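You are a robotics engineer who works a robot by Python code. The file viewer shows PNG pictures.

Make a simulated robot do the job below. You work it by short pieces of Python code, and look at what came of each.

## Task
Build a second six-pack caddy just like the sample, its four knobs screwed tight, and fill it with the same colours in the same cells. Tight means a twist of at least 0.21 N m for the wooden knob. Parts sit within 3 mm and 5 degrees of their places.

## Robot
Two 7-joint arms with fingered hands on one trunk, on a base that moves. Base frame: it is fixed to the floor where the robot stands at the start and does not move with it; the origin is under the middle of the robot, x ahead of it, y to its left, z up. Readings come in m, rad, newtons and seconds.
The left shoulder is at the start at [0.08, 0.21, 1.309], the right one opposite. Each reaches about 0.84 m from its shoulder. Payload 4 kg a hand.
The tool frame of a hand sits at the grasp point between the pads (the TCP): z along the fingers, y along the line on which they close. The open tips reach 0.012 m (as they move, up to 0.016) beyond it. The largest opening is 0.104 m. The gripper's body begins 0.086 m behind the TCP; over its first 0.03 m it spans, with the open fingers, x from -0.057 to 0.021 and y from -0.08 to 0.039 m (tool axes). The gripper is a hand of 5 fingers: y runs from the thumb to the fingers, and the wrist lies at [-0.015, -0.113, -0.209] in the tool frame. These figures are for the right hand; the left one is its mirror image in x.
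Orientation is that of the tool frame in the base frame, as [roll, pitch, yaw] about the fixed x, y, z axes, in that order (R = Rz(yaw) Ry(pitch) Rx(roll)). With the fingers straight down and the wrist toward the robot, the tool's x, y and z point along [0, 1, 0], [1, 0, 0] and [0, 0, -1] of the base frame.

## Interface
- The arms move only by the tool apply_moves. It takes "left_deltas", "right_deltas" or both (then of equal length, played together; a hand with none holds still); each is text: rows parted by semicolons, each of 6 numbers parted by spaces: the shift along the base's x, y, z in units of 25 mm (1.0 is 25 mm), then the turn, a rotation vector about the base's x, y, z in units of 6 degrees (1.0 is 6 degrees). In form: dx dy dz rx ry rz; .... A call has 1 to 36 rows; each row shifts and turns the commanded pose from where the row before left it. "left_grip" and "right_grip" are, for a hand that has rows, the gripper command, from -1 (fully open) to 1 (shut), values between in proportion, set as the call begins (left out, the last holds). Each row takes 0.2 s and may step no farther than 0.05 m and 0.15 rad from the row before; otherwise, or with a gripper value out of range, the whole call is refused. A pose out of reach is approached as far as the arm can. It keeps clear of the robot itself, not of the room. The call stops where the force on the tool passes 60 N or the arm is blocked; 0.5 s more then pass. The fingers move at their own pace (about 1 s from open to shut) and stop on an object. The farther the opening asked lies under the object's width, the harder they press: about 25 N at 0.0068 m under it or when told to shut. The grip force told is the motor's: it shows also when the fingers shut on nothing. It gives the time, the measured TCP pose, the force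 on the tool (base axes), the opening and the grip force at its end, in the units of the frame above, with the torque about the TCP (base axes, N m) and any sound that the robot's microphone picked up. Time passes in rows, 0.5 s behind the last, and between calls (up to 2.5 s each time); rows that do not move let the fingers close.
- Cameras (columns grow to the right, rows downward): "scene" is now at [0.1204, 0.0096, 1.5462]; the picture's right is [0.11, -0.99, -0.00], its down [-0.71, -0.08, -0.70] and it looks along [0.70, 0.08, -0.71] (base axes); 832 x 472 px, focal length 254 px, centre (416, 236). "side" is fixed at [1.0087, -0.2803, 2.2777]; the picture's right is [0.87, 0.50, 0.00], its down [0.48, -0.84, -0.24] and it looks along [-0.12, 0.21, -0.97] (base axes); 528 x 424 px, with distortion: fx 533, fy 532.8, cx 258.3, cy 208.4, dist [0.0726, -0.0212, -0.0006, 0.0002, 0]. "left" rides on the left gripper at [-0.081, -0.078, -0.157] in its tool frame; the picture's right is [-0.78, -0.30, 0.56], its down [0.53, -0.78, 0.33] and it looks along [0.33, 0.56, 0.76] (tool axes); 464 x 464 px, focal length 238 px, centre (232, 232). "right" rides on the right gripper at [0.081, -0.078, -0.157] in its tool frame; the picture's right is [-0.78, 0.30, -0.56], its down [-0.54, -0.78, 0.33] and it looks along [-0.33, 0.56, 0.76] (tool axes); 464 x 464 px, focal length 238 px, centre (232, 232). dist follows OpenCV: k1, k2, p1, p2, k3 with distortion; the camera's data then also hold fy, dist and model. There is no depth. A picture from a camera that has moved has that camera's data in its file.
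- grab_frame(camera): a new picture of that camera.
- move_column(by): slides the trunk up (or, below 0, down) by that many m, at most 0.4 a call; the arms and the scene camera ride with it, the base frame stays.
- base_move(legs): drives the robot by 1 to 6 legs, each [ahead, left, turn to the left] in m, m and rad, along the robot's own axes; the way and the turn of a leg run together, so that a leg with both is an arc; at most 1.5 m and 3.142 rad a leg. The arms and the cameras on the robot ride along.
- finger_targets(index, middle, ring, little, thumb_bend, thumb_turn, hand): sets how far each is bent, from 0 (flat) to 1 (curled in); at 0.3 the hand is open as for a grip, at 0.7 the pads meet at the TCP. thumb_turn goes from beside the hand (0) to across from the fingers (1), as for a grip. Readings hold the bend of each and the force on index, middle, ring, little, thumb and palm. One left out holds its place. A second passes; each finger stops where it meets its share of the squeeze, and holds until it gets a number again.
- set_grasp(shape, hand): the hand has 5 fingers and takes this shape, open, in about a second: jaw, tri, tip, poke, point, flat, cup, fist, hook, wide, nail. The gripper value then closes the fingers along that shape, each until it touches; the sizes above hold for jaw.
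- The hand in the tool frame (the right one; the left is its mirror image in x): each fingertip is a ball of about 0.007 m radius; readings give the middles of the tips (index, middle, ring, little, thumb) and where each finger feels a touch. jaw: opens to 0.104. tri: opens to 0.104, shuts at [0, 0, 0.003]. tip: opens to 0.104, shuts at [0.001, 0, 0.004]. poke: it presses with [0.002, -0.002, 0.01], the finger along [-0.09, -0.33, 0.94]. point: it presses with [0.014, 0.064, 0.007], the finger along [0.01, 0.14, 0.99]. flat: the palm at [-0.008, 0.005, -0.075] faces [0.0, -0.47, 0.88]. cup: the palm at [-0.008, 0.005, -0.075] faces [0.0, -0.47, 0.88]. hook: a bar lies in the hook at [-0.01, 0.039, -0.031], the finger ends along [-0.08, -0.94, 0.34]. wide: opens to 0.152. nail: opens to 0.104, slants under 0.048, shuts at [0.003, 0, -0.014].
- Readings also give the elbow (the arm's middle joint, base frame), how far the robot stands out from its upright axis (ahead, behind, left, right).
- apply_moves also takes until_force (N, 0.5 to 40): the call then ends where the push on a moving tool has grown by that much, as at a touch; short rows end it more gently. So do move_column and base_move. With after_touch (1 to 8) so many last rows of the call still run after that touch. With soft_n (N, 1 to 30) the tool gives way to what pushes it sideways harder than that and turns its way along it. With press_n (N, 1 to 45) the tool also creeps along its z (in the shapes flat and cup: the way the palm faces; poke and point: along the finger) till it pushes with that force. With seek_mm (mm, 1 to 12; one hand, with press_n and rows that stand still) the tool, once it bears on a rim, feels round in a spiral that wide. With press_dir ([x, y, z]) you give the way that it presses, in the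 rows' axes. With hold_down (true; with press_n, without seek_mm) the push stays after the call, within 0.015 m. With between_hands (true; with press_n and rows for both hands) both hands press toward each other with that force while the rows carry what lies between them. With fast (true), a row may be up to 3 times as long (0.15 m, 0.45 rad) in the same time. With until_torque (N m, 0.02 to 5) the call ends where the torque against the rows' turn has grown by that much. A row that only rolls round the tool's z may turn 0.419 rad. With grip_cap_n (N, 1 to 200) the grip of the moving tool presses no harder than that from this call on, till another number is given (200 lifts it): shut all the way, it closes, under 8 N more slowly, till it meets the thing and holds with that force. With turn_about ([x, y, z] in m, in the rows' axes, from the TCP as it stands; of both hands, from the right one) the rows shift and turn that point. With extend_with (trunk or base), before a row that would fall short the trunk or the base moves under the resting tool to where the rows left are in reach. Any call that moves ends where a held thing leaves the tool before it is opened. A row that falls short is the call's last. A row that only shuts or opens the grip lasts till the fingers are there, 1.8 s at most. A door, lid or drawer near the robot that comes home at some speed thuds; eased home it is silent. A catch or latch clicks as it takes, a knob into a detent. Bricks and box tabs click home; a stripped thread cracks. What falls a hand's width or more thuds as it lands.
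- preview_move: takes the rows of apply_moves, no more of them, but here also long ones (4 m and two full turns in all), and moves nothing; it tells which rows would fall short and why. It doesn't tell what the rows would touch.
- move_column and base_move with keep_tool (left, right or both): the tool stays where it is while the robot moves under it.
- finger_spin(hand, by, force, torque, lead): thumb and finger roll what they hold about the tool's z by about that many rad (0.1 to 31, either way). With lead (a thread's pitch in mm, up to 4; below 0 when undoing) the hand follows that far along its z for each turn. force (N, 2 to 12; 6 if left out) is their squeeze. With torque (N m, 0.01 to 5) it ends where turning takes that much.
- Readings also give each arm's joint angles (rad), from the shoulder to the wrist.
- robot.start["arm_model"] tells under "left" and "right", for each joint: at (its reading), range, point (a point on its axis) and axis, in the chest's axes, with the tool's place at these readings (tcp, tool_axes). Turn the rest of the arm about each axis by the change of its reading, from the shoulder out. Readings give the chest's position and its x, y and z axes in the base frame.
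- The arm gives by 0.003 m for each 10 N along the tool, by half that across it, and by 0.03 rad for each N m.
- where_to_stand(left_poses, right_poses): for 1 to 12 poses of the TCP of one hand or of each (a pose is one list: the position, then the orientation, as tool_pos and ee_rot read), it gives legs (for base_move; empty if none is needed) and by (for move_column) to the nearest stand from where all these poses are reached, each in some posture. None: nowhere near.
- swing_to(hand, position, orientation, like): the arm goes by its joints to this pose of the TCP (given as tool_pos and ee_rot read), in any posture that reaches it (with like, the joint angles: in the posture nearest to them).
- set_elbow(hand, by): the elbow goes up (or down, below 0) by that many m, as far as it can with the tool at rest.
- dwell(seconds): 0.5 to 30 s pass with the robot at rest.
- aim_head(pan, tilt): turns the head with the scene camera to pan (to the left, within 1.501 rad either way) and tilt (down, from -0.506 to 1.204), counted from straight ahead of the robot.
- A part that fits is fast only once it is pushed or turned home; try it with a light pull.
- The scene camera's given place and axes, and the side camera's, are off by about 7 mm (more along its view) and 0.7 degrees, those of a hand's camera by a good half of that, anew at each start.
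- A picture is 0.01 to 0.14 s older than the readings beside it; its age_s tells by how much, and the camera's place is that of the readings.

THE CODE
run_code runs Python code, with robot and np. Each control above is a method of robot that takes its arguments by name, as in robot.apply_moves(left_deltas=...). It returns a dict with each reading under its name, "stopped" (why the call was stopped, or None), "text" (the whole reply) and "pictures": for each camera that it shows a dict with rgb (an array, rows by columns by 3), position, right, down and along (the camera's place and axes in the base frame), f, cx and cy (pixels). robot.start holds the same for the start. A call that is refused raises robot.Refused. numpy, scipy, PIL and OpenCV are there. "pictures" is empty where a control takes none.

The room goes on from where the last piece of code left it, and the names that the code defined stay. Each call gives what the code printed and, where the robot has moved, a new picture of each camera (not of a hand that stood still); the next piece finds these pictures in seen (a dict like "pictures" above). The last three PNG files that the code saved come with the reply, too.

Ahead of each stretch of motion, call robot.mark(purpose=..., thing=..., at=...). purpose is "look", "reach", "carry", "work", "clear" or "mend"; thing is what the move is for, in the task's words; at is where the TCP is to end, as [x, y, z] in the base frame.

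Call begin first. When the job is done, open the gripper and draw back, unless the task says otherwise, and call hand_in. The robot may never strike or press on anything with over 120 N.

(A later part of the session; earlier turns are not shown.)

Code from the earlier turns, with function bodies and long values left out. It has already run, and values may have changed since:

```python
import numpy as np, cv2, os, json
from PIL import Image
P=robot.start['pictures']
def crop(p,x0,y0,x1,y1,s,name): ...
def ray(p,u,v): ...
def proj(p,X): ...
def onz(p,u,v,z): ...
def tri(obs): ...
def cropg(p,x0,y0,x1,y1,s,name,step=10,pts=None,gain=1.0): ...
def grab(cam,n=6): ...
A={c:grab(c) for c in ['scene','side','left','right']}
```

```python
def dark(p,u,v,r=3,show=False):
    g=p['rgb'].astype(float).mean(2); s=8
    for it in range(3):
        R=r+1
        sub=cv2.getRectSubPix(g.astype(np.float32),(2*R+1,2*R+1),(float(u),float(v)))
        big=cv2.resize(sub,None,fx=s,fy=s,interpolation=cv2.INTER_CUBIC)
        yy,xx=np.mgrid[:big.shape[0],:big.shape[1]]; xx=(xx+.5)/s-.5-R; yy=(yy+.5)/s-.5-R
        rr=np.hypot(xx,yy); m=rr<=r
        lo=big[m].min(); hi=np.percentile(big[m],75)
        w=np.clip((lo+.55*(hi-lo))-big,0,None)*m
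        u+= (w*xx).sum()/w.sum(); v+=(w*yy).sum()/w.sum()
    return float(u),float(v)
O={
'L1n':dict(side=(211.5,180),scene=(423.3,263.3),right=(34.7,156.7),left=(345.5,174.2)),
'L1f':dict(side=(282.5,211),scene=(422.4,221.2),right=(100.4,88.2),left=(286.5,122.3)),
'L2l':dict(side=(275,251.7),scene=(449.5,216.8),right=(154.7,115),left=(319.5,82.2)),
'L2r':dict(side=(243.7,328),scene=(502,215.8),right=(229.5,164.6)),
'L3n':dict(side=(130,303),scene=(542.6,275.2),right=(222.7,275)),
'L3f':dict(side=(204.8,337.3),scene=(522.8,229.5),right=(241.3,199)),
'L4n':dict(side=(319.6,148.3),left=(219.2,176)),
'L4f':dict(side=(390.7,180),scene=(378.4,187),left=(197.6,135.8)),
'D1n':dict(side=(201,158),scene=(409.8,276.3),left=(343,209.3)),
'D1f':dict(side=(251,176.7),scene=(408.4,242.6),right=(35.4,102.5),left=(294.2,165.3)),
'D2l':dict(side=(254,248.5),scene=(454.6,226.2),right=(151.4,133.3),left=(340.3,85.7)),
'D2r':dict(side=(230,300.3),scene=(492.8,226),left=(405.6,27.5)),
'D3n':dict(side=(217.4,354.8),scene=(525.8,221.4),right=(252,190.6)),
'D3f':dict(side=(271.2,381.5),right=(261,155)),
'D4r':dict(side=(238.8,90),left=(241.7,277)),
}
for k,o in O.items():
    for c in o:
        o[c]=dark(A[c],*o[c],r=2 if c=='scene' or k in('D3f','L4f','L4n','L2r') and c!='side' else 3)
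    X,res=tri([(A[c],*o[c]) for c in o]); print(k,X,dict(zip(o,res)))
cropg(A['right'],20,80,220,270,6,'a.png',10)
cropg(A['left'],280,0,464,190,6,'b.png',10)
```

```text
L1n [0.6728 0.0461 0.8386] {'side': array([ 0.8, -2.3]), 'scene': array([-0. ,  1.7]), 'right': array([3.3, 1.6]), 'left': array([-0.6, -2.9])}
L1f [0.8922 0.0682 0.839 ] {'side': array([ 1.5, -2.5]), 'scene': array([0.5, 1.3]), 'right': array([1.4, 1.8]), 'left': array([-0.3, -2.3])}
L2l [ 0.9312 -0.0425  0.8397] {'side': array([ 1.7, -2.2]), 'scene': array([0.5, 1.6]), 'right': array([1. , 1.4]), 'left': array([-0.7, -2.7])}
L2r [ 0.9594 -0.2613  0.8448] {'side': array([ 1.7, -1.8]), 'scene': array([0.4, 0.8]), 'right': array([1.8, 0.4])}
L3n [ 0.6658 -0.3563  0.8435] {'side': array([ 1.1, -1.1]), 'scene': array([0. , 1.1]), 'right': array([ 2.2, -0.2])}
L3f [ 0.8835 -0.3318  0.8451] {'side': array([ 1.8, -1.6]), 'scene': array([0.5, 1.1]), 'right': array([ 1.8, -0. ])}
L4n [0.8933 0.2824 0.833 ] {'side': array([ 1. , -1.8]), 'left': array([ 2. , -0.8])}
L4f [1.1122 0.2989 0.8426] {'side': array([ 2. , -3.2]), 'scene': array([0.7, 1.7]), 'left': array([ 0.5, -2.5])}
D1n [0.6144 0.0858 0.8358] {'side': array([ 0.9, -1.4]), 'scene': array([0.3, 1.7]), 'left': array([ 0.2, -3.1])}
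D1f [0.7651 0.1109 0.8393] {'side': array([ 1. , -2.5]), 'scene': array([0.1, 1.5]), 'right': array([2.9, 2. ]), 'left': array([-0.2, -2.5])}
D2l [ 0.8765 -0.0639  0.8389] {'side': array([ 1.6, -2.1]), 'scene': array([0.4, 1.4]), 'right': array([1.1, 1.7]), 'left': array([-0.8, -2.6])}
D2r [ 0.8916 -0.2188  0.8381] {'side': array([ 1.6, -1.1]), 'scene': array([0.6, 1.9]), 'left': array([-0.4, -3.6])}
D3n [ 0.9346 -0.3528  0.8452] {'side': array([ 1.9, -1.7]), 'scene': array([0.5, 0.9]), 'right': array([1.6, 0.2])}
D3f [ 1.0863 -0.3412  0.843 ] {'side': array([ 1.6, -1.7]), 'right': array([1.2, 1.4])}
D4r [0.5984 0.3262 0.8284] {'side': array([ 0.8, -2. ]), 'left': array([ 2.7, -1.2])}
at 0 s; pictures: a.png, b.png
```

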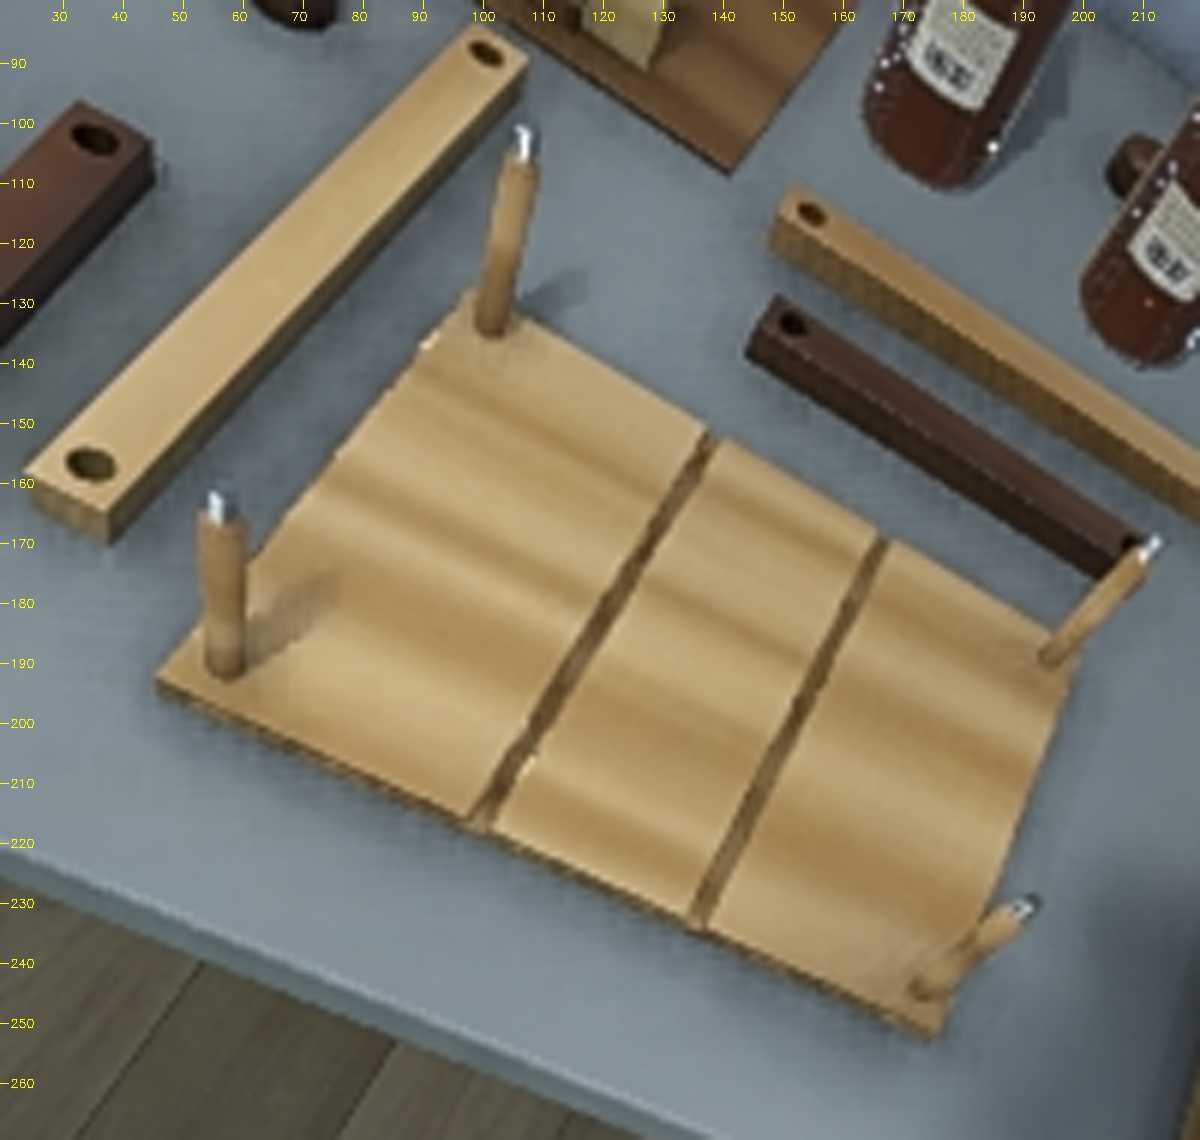

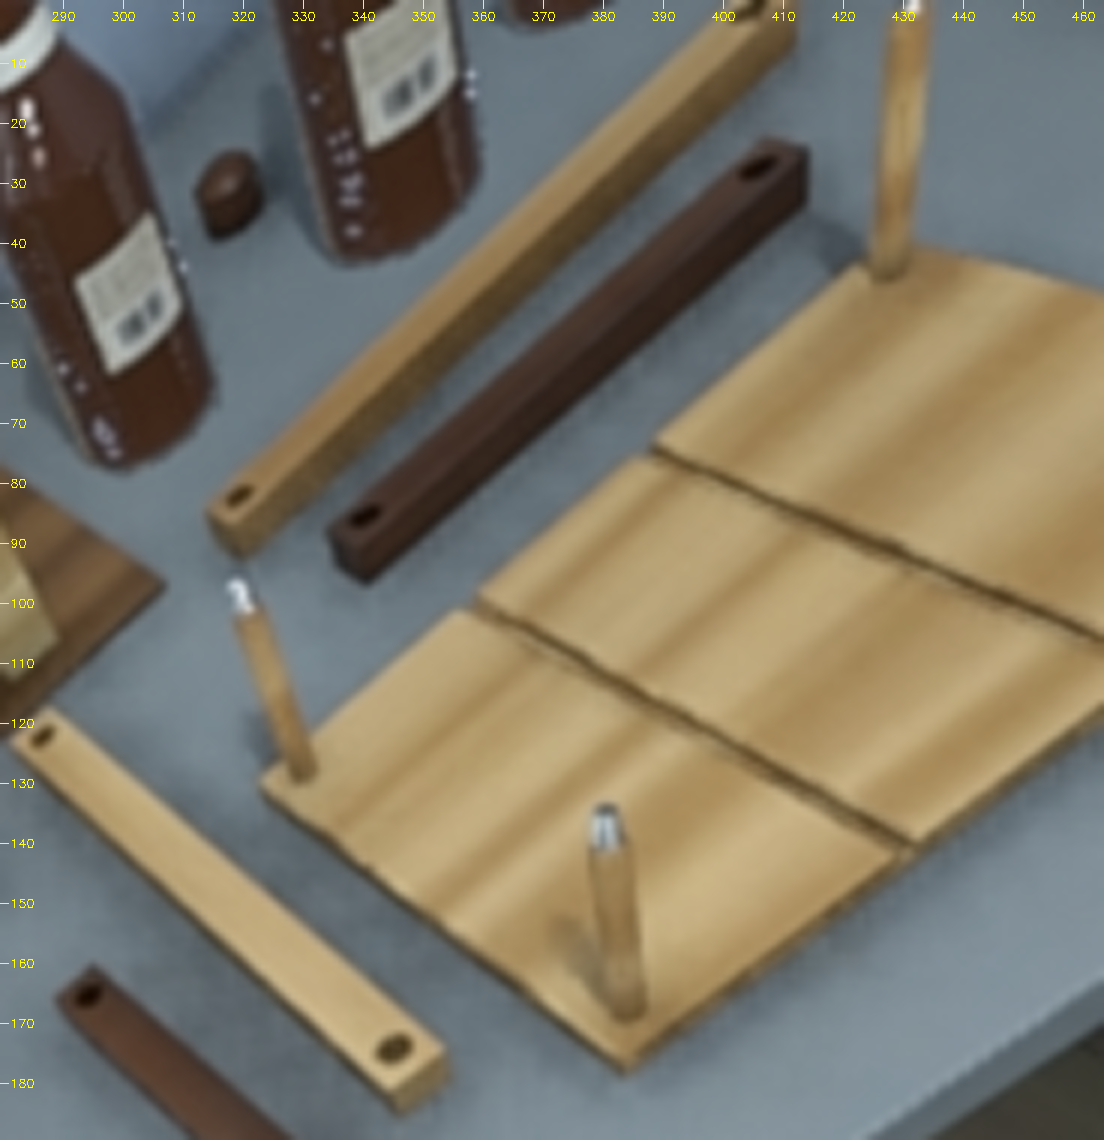

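```python
from scipy.optimize import least_squares
from scipy.spatial.transform import Rotation as Rot
CAL={c:np.zeros(6) for c in ['scene','side','left','right']}
def cal(p,c,e=None):
    e=CAL[c] if e is None else e
    R=np.stack([p['right'],p['down'],p['along']],1); 
    u,_,vt=np.linalg.svd(R); R=u@vt
    q=dict(p); q['position']=np.array(p['position'])+R@e[:3]
    R2=R@Rot.from_rotvec(e[3:]).as_matrix()
    q['right'],q['down'],q['along']=R2[:,0],R2[:,1],R2[:,2]
    return q
OBS=[]  # (name, cam, pic, u, v, sigma)
for k,o in O.items():
    for c in o: OBS.append((k,c,A[c],*o[c],0.3))
extra={
'Pnl':dict(side=(189.0,182.7),scene=(440.0,255.5),right=(55.8,160.5),left=(380.2,135.0)),
'Pfl':dict(side=(241.8,205.2),scene=(437.0,222.8),right=(107,100.3),left=(318.8,96)),
'Pfr':dict(side=(206.6,282),scene=(498.0,222.3),right=(212,169.3)),
'Pnr':dict(side=(151.7,257.8),scene=(509.7,255.3),right=(191.3,229.8)),
'Bnl':dict(right=(45.3,192.5),left=(383.5,176.5),scene=(435.5,275)),
'Bfl':dict(left=(322.7,129.7),side=(248.3,212.3),scene=(433,238.6)),
'Bnr':dict(right=(176.5,250.5),side=(153,265),scene=(507,275)),
'Rnr':dict(right=(141,108),left=(307.3,96.7),side=(283.6,243),scene=(441.3,217.8)),
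}
for k,o in extra.items():
    for c in o: OBS.append((k,c,A[c],*o[c],0.8))
def BA(OBS,groups,dists=(),known=None,verbose=True,sig_hand=(0.003,0.005),sig_fix=(0.006,0.009)):
    names=sorted({o[0] for o in OBS}); cams=['scene','side','left','right']
    X0=[]
    for n in names:
        ob=[(cal(o[2],o[1]),o[3],o[4]) for o in OBS if o[0]==n]
        X0.append(tri(ob)[0] if len(ob)>1 else onz(*ob[0],0.84))
    x0=np.concatenate([np.concatenate([CAL[c] for c in cams]),np.ravel(X0)])
    pics={}
    for i,o in enumerate(OBS): pics.setdefault((o[1],id(o[2])),[]).append(i)
    idx=np.array([names.index(o[0]) for o in OBS]); uv=np.array([[o[3],o[4]] for o in OBS]); sg=np.array([o[5] for o in OBS])
    def rep(x):
        E=dict(zip(cams,x[:24].reshape(4,6))); X=x[24:].reshape(-1,3); r=np.zeros((len(OBS),2))
        for (c,_),ii in pics.items():
            r[ii]=proj(cal(OBS[ii[0]][2],c,E[c]),X[idx[ii]])-uv[ii]
        return r,E,X
    def f(x):
        r,E,X=rep(x); out=[(r/sg[:,None]).ravel()]
        for c in cams:
            s=sig_hand if c in('left','right') else sig_fix
            out+= [E[c][:3]/s[0],E[c][3:]/s[1]]
        for g in groups:
            z=np.array([X[names.index(n),2] for n in g if n in names]); out.append((z-z.mean())/0.0002)
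        for g in dists:
            d=np.array([np.linalg.norm(X[names.index(a)]-X[names.index(b)]) for a,b in g if a in names and b in names]); out.append((d-d.mean())/0.0002)
        if known:
            for n,(v,s) in known.items():
                v=np.array(v,float); m=~np.isnan(v); out.append(((X[names.index(n)]-v)/s)[m])
        return np.concatenate(out)
    s=least_squares(f,x0,loss='soft_l1',f_scale=2.0,x_scale=0.001)
    r,E,X=rep(s.x)
    cov=np.linalg.inv(s.jac.T@s.jac); sd=np.sqrt(np.diag(cov))
    if verbose:
        for i,c in enumerate(cams): print(c,E[c],'sd',sd[6*i:6*i+6])
        for i,n in enumerate(names): print(n,X[i],'sd',sd[24+3*i:27+3*i],'maxres %.1f'%np.abs(r[idx==i]).max())
    return E,dict(zip(names,X)),r
holes=list(O)+['D4l']
OBS.append(('D4l','side',A['side'],*dark(A['side'],254.5,45.3),0.3))
G=[holes,['Pnl','Pfl','Pfr','Pnr'],['Bnl','Bfl','Bnr']]
DS=[[('L1n','L1f'),('L2l','L2r'),('L3n','L3f'),('L4n','L4f'),('Pnl','Pnr'),('Pfl','Pfr')],[('D1n','D1f'),('D2l','D2r'),('D3n','D3f'),('D4l','D4r'),('Pnl','Pfl'),('Pnr','Pfr')]]
E,X,r=BA(OBS,G,DS); CAL.update(E)
for g in DS: print([round(float(np.linalg.norm(X[a]-X[b])),4) for a,b in g])
```

```text
scene [-0.0017  0.0025  0.0019 -0.0053  0.0019  0.0029] sd [0.0034 0.0036 0.003  0.0035 0.0036 0.003 ]
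side [-0.0012 -0.0025 -0.0012  0.0059 -0.0004 -0.0065] sd [0.0049 0.0047 0.0054 0.0031 0.0035 0.0035]
left [-0.0008 -0.0012  0.001   0.0034  0.0049 -0.0065] sd [0.0023 0.0023 0.0022 0.003  0.0025 0.003 ]
right [ 0.0006  0.0013 -0.0004 -0.0038 -0.0011 -0.0016] sd [0.0022 0.0023 0.0022 0.0031 0.0026 0.0029]
Bfl [0.8023 0.0202 0.8344] sd [0.0033 0.0028 0.0041] maxres 0.5
Bnl [0.6271 0.0004 0.8344] sd [0.0026 0.0024 0.0041] maxres 0.8
Bnr [ 0.6562 -0.2387  0.8344] sd [0.0029 0.0028 0.0041] maxres 0.8
D1f [0.7589 0.111  0.8434] sd [0.0027 0.0026 0.0038] maxres 0.2
D1n [0.6081 0.0867 0.8434] sd [0.0024 0.0024 0.0038] maxres 0.2
D2l [ 0.8694 -0.0627  0.8434] sd [0.0031 0.0026 0.0038] maxres 0.3
D2r [ 0.8843 -0.2147  0.8434] sd [0.0033 0.0028 0.0038] maxres 0.1
D3f [ 1.0804 -0.3366  0.8434] sd [0.0041 0.0034 0.0038] maxres 0.1
D3n [ 0.9283 -0.3499  0.8434] sd [0.0035 0.0032 0.0038] maxres 0.1
D4l [0.5599 0.4715 0.8434] sd [0.003  0.0038 0.0038] maxres 0.0
D4r [0.5938 0.3225 0.8434] sd [0.0026 0.0033 0.0038] maxres 0.1
L1f [0.8848 0.0682 0.8434] sd [0.0032 0.0028 0.0038] maxres 0.3
L1n [0.667  0.0466 0.8434] sd [0.0025 0.0024 0.0038] maxres 0.3
L2l [ 0.9238 -0.0415  0.8434] sd [0.0033 0.0027 0.0038] maxres 0.3
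L2r [ 0.9528 -0.2583  0.8434] sd [0.0036 0.003  0.0038] maxres 0.2
L3f [ 0.8771 -0.329   0.8434] sd [0.0033 0.003  0.0038] maxres 0.2
L3n [ 0.6597 -0.3532  0.8434] sd [0.0027 0.0029 0.0038] maxres 0.3
L4f [1.1039 0.2998 0.8434] sd [0.0043 0.0038 0.0038] maxres 0.7
L4n [0.8858 0.2824 0.8434] sd [0.0034 0.0034 0.0038] maxres 0.1
Pfl [0.7915 0.0088 0.9256] sd [0.0029 0.0025 0.0034] maxres 0.3
Pfr [ 0.8161 -0.2085  0.9256] sd [0.0031 0.0027 0.0034] maxres 0.7
Pnl [ 0.6398 -0.0089  0.9256] sd [0.0025 0.0023 0.0034] maxres 0.5
Pnr [ 0.6644 -0.2263  0.9256] sd [0.0027 0.0025 0.0034] maxres 0.4
Rnr [ 0.9305 -0.0064  0.8276] sd [0.0039 0.0029 0.0045] maxres 0.3
[0.2188, 0.2188, 0.2188, 0.2188, 0.2188, 0.2188]
[0.1527, 0.1528, 0.1528, 0.1527, 0.1527, 0.1527]
at 0 s; pictures: none, as the robot has not moved
```

```python
C={c:cal(A[c],c) for c in A}
a=onz(C['right'],23.5,158,0.8434);b=onz(C['right'],37.3,164.5,0.8434);print(a,b,np.linalg.norm(a-b))
def zof(p,xy,u,v):
    o,d=ray(p,u,v); t=((np.array(xy[:2])-o[:2])@d[:2])/(d[:2]@d[:2]); return o+t*d
print(zof(C['right'],a,25.3,163.7),zof(C['right'],b,37.5,170.3))
cropg(A['right'],30,0,190,115,8,'a.png',10,gain=1.3)
cropg(A['left'],165,0,315,160,8,'b.png',10,gain=1.3)
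cropg(A['side'],275,165,400,330,8,'c.png',10,gain=1.3)
```

```text
[0.6564 0.0539 0.8434] [0.659  0.0345 0.8434] 0.019550620577839486
[0.6569 0.0533 0.8266] [0.6585 0.0351 0.8251]
at 0 s; pictures: a.png, b.png, c.png
```

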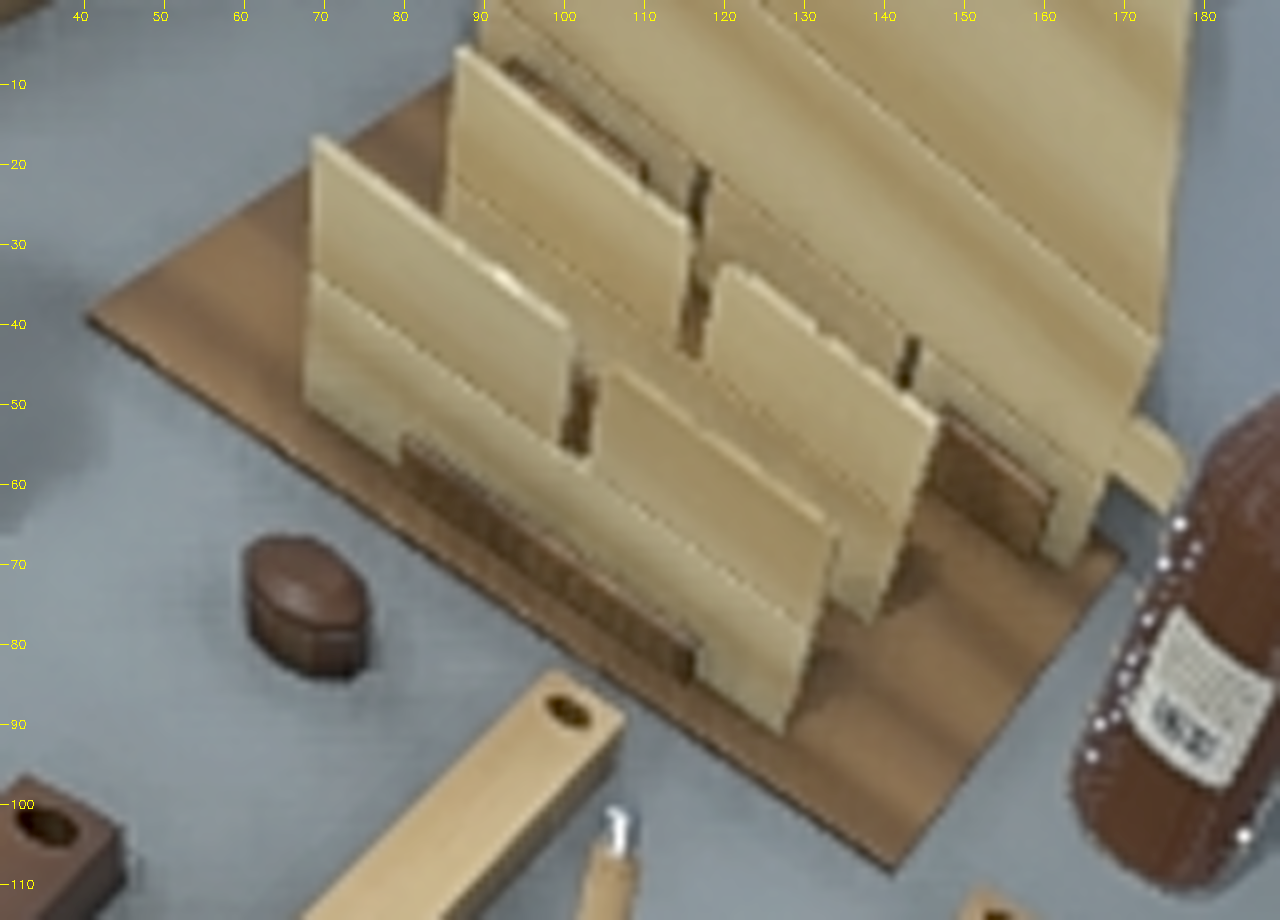

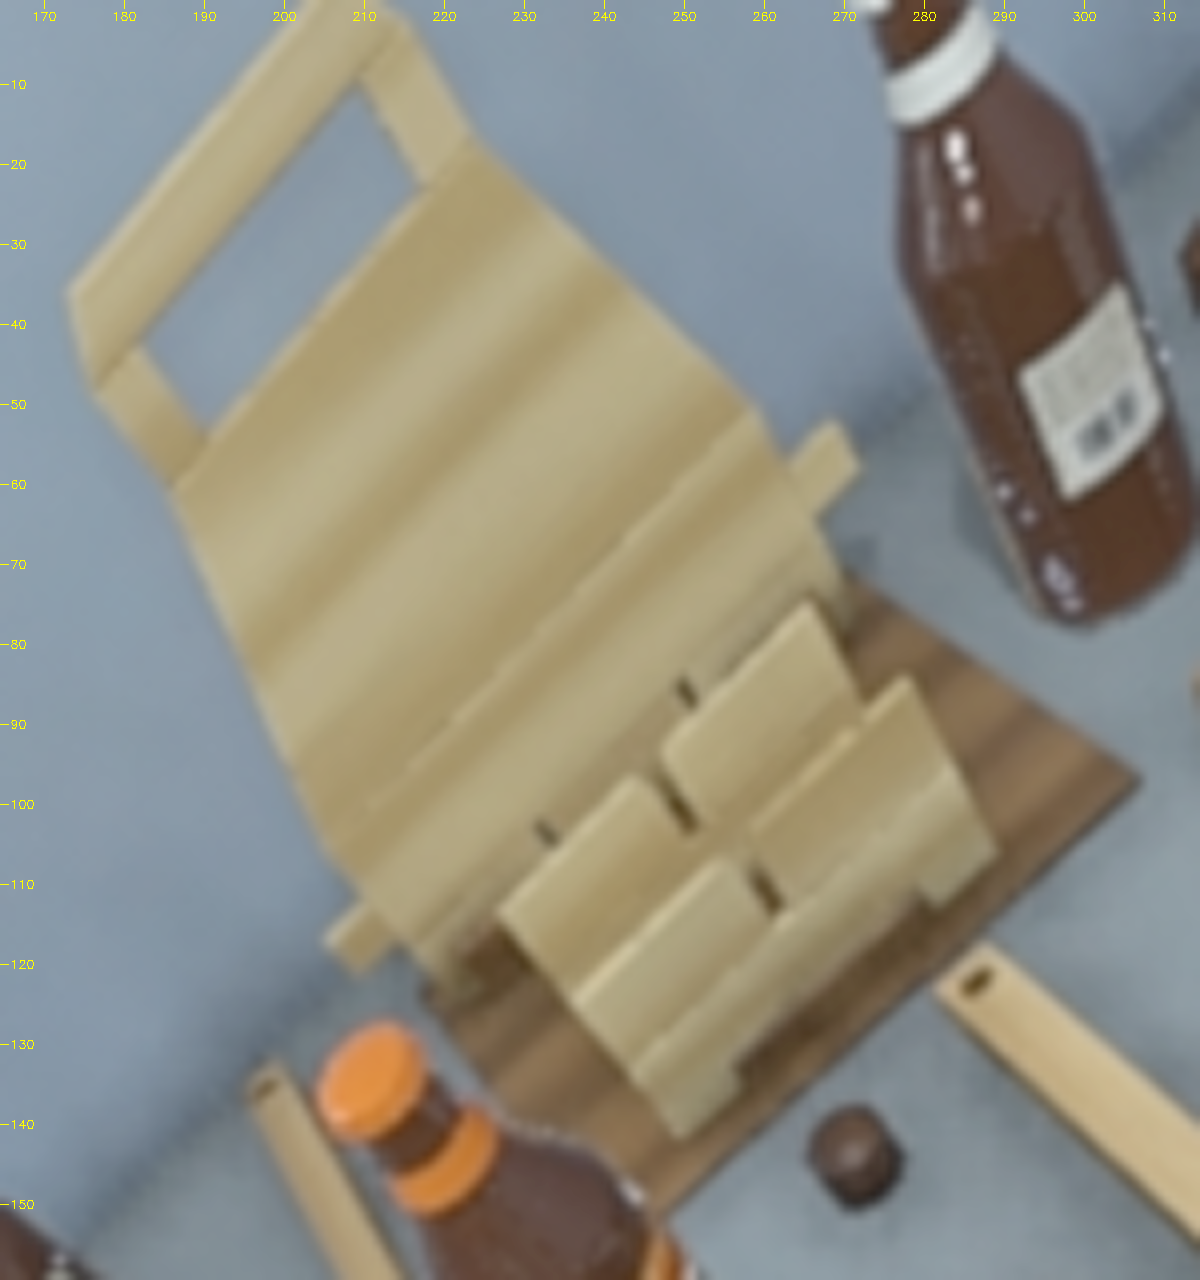

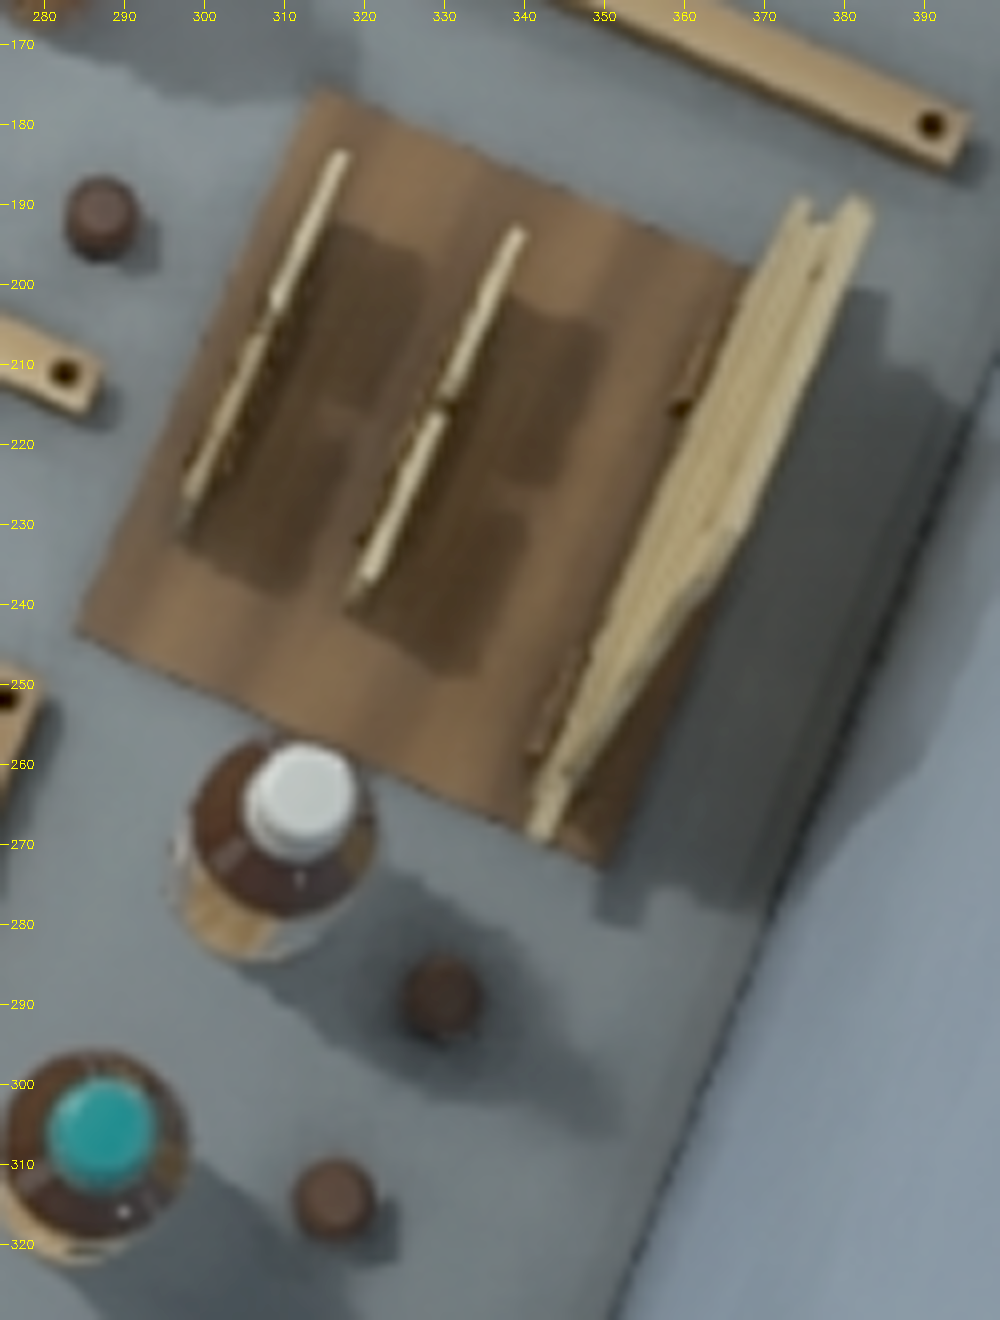

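```python
def T(name,**kw):
    X_,res=tri([(C[c],*kw[c]) for c in kw]); print(name,X_,[r.tolist() for r in res]); M[name]=X_; return X_
M={}
T('v1 top l',right=(69,16.8),side=(317,183.4),scene=(399.5,201.6),left=(236.3,124.2))
T('v1 top r',right=(133.7,65.3),side=(298.2,226.6),scene=(431.4,201.6),left=(277.6,83.8))
T('v1 bot l',right=(67.5,50),left=(249.5,142))
T('v1 bot r',right=(127.3,91.2),left=(289.3,105.8))
T('v1 notch',right=(101.3,56.3),left=(261.2,113.8))
T('v2 top l',right=(87,5.3),side=(339.3,193),scene=(400.4,192.6),left=(226.6,113.2))
T('v2 top r',right=(146.6,51.8),side=(320.4,237.2),scene=(431.2,192.6),left=(265.2,74.4))
T('pan top l',left=(172.7,36),scene=(402.5,142.7),side=(381.8,190))
T('pan top r',scene=(428.8,142.7),side=(366,231))
T('pan hole lt',left=(182.3,42.5),scene=(404.4,148.3))
T('pan hole rt',left=(209.2,10),scene=(426.4,148.3))
T('pan hole lb',left=(190.3,54),scene=(404.4,154.5))
T('pan hole rb',left=(217.2,22.3),scene=(426.4,154.5))
T('ear l top',left=(205,116.5),scene=(389.3,183.5),side=(374.6,189.2))
T('ear r top',left=(268.8,52),scene=(442.6,183.5),side=(342,269.3))
T('ear r bot',left=(272.2,57.5),scene=(442,187.5))
T('pan slot l',left=(232,102.3),scene=(408.4,188.5),right=(117.4,20))
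T('pan slot r',left=(249.5,84.3),scene=(423,188.5),right=(143.6,41.6))
print('shoulder r',T('pan shoulder r',left=(258.5,50),right=(174.2,42)))
T('K1',side=(287.1,191.4),scene=(408.2,224),right=(67.7,72),left=(271.2,143.3))
T('K3',side=(329.8,289),scene=(469.3,194.5),left=(317.5,29.8))
for n,uv in dict(K2=(301.6,138.8),K4=(316.2,314.2)).items(): M[n]=onz(C['side'],*uv,M['K1'][2]); print(n,M[n])
T('W1',side=(312.6,263.3),scene=(455.6,168.5),right=(204.6,37.5))
T('T1',side=(287.3,305.2),scene=(485.7,171),right=(246.3,79.8))
T('T2',side=(280.3,353.7),scene=(511.5,167.3),right=(282,104))
T('O1',side=(233.5,97),left=(226,202))
T('O2',side=(284,133.5),scene=(382,198.5),left=(210.5,134))
T('W2',side=(380.2,108),scene=(345.5,169),left=(139.5,144))
for n,uv in dict(so1=(279,54.5),sw1=(301.6,66.8),st1=(324.3,79),so2=(337.6,58)).items(): print(n,onz(C['side'],*uv,M['W1'][2]))
cropg(A['scene'],295,160,400,300,9,'a.png',10,gain=1.4)
cropg(A['left'],95,170,260,330,8,'b.png',10,gain=1.4)
cropg(A['side'],245,25,365,140,11,'c.png',10,gain=1.5)
```

```text
v1 top l [0.932  0.1682 0.8989] [[-0.5, -0.6], [-0.1, 0.3], [0.2, -0.0], [-0.1, 0.3]]
v1 top r [0.9459 0.039  0.8988] [[0.2, -0.2], [-0.1, -0.0], [0.0, 0.0], [-0.1, 0.3]]
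v1 bot l [0.9336 0.1692 0.8275] [[0.1, -0.4], [0.2, 0.2]]
v1 bot r [0.9444 0.0374 0.8296] [[-0.1, 0.1], [-0.1, -0.1]]
v1 notch [0.943  0.1046 0.8654] [[0.2, -0.7], [0.4, 0.4]]
v2 top l [0.9967 0.175  0.8982] [[-0.5, -0.3], [-0.1, 0.3], [0.0, -0.4], [0.3, 0.4]]
v2 top r [1.0103 0.0443 0.8986] [[0.1, 0.5], [0.1, -0.3], [0.0, -0.4], [0.3, 0.2]]
pan top l [1.0797 0.1709 1.0799] [[-0.2, 0.5], [0.0, -0.2], [-0.3, 0.3]]
pan top r [1.0933 0.067  1.0778] [[0.0, 0.0], [0.0, -0.0]]
pan hole lt [1.066  0.1615 1.0624] [[-0.3, 0.1], [0.1, 0.1]]
pan hole rt [1.0791 0.0753 1.061 ] [[0.1, -0.0], [-0.1, -0.1]]
pan hole lb [1.0709 0.1631 1.0329] [[-0.3, 0.1], [0.2, 0.1]]
pan hole rb [1.0811 0.0743 1.0329] [[-0.1, -0.0], [0.0, 0.0]]
ear l top [1.0735 0.2366 0.8888] [[0.2, 0.8], [0.3, -0.5], [-0.0, -0.2]]
ear r top [ 1.0998 -0.0011  0.8867] [[0.2, 0.1], [-0.2, -0.2], [-0.1, 0.2]]
ear r bot [1.0797 0.0002 0.8794] [[0.4, 0.2], [-0.1, -0.3]]
pan slot l [1.081  0.1515 0.862 ] [[-0.1, 0.2], [0.2, -0.3], [-0.4, 0.4]]
pan slot r [1.0858 0.0844 0.8633] [[0.0, 0.4], [0.3, -0.2], [-0.3, -0.1]]
pan shoulder r [1.0957 0.0205 0.9129] [[-0.0, -0.0], [-0.0, 0.0]]
shoulder r [1.0957 0.0205 0.9129]
K1 [0.8672 0.1255 0.8391] [[-0.0, 0.1], [0.1, -0.2], [-0.5, 1.1], [-0.6, -0.4]]
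K3 [ 1.0817 -0.1022  0.8587] [[-13.7, 11.6], [-5.1, -2.3], [-8.9, 4.4]]
K2 [0.8257 0.2842 0.8391]
K4 [ 1.0997 -0.1308  0.8391]
W1 [ 1.0247 -0.0477  1.0086] [[0.1, 0.1], [0.2, 0.3], [-0.1, -0.8]]
T1 [ 1.0205 -0.1644  1.0084] [[-0.0, 0.1], [0.0, 0.1], [0.0, -0.3]]
T2 [ 1.0597 -0.268   1.0085] [[-0.2, 0.2], [-0.3, 0.0], [0.2, -0.0]]
O1 [0.6385 0.2284 1.009 ] [[-0.3, 0.5], [-0.8, 0.3]]
O2 [0.8016 0.2053 1.0103] [[-0.4, 0.7], [-0.4, 0.0], [-0.4, -0.1]]
W2 [0.9808 0.3904 1.0078] [[-0.4, 0.8], [-0.5, -0.5], [0.2, 0.3]]
so1 [0.68   0.3951 1.0086]
sw1 [0.749  0.3938 1.0086]
st1 [0.8173 0.3928 1.0086]
so2 [0.8187 0.4633 1.0086]
at 0 s; pictures: a.png, b.png, c.png
```

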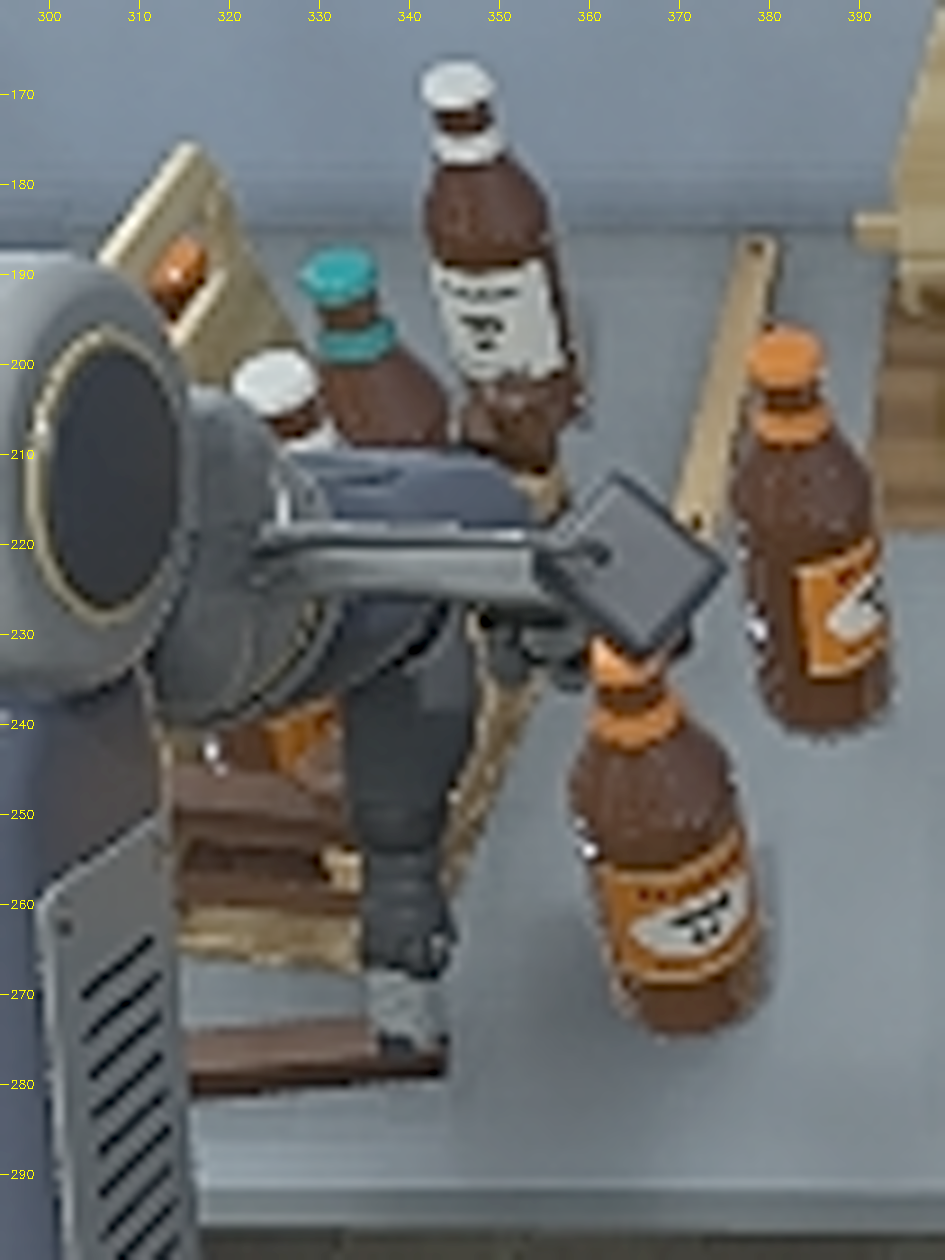

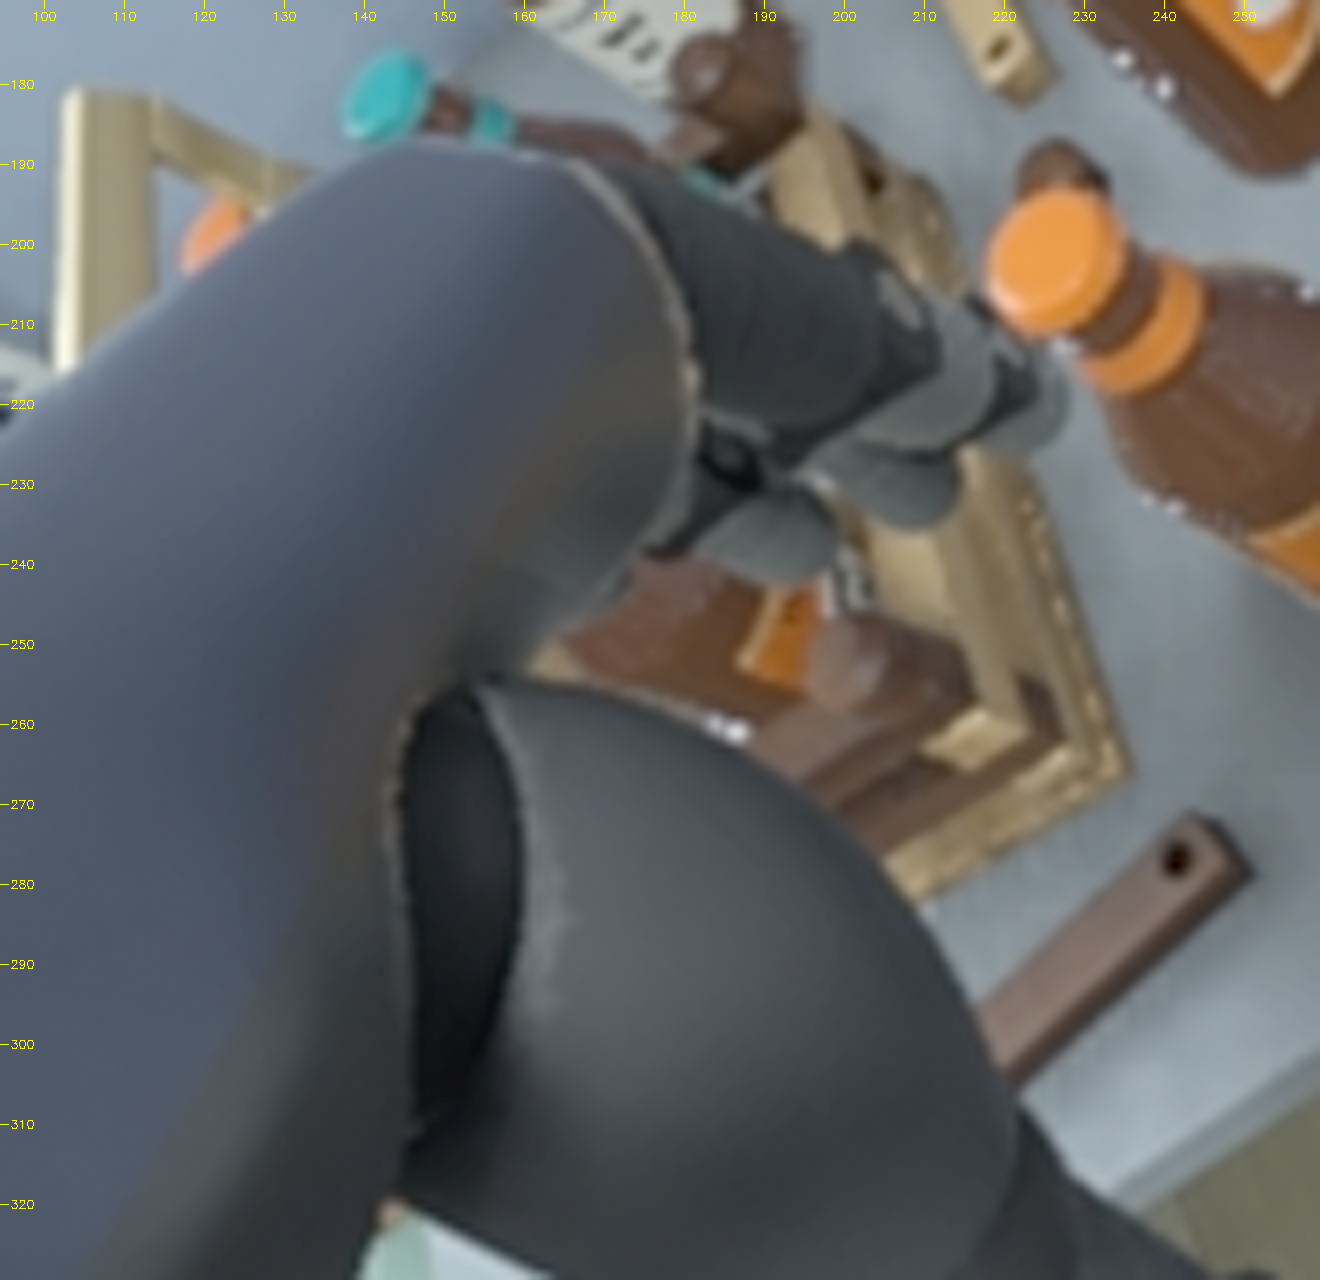

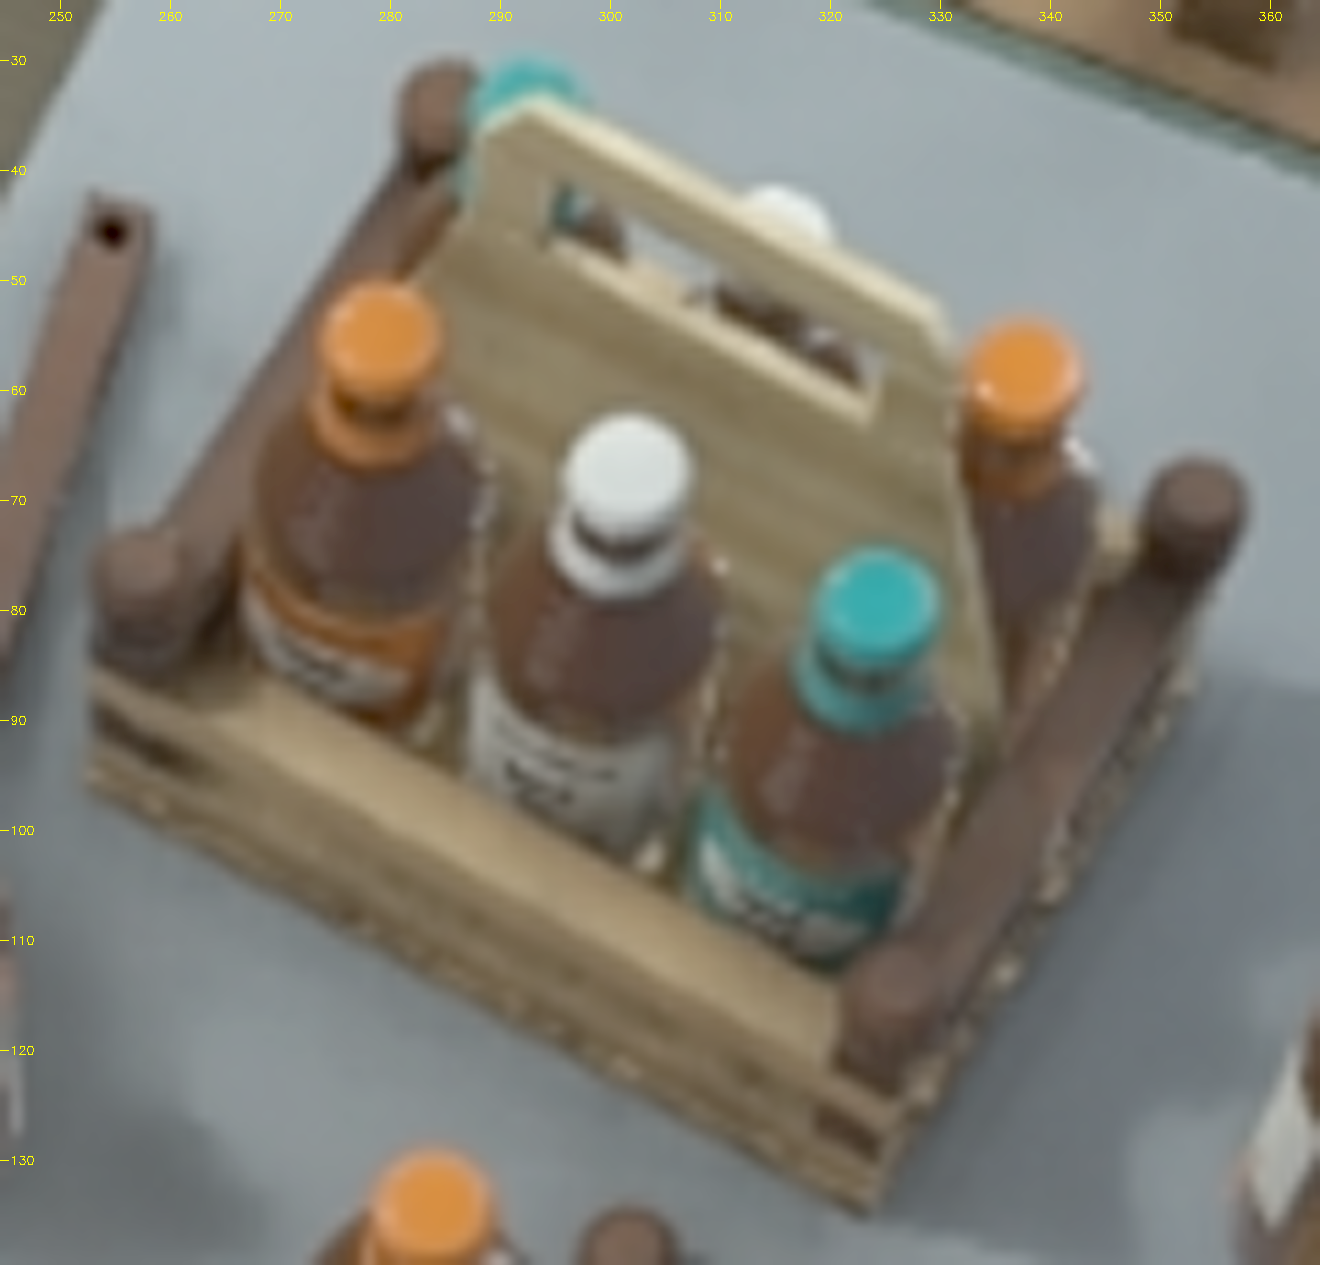

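```python
ZT=0.8255
for n,uv in dict(fr=(105.0,315),br=(316.5,417),fl=(266.5,3),bl=(452.5,76)).items(): print(n,onz(C['side'],*uv,ZT))
for n,uv in dict(K3=(329.8,289),K4=(316.2,314.2)).items(): M[n]=onz(C['side'],*uv,0.841); print(n,M[n])
T('white corner',side=(85,316),right=(244,345))
cropg(A['side'],0,0,280,424,3,'a.png',20,gain=1.6)
cropg(A['scene'],200,150,832,472,2.2,'b.png',20,gain=1.5)
def rpy(R): return Rot.from_matrix(R).as_euler('xyz')
def Rdown(yaw): return Rot.from_euler('z',yaw).as_matrix()@np.array([[0,1,0],[1,0,0],[0,0,-1.]])
def pose(p,yawdeg): return list(map(float,p))+list(map(float,rpy(Rdown(np.radians(yawdeg)))))
print(robot.where_to_stand(right_poses=[pose([.652,-.118,.85],6.5),pose([.80,-.1,.85],6.5),pose([.938,-.15,.84],7),pose([.768,-.341,.84],96),pose([1.004,-.343,.84],95),pose([.74,-.217,.87],96)]))
print(robot.where_to_stand(left_poses=[pose([.776,.057,.84],-84),pose([.995,.291,.84],-85),pose([1.085,.118,1.07],6.5),pose([.577,.397,.84],13),pose([.728,-.109,1.07],6.5)]))
```

```text
fr [ 0.615  -0.4125  0.8255]
br [ 1.2221 -0.3528  0.8255]
fl [0.5127 0.6249 0.8255]
bl [1.1146 0.6858 0.8255]
K3 [ 1.0995 -0.0546  0.841 ]
K4 [ 1.0996 -0.131   0.841 ]
white corner [ 0.5607 -0.45    0.8315] [[-6.0, 1.0], [-3.2, -7.0]]
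{'stopped': None, 'text': 'legs: [[0.525, -0.15, 0.0]]\nby: -0.1', 'legs': [[0.525, -0.15, 0.0]], 'by': -0.1, 'pictures': {}}
{'stopped': None, 'text': 'legs: [[0.45, 0.075, 0.0], [0.0, 0.0, -0.262]]\nby: -0.1', 'legs': [[0.45, 0.075, 0.0], [0.0, 0.0, -0.262]], 'by': -0.1, 'pictures': {}}
at 0 s; pictures: scene, side, a.png, b.png
```

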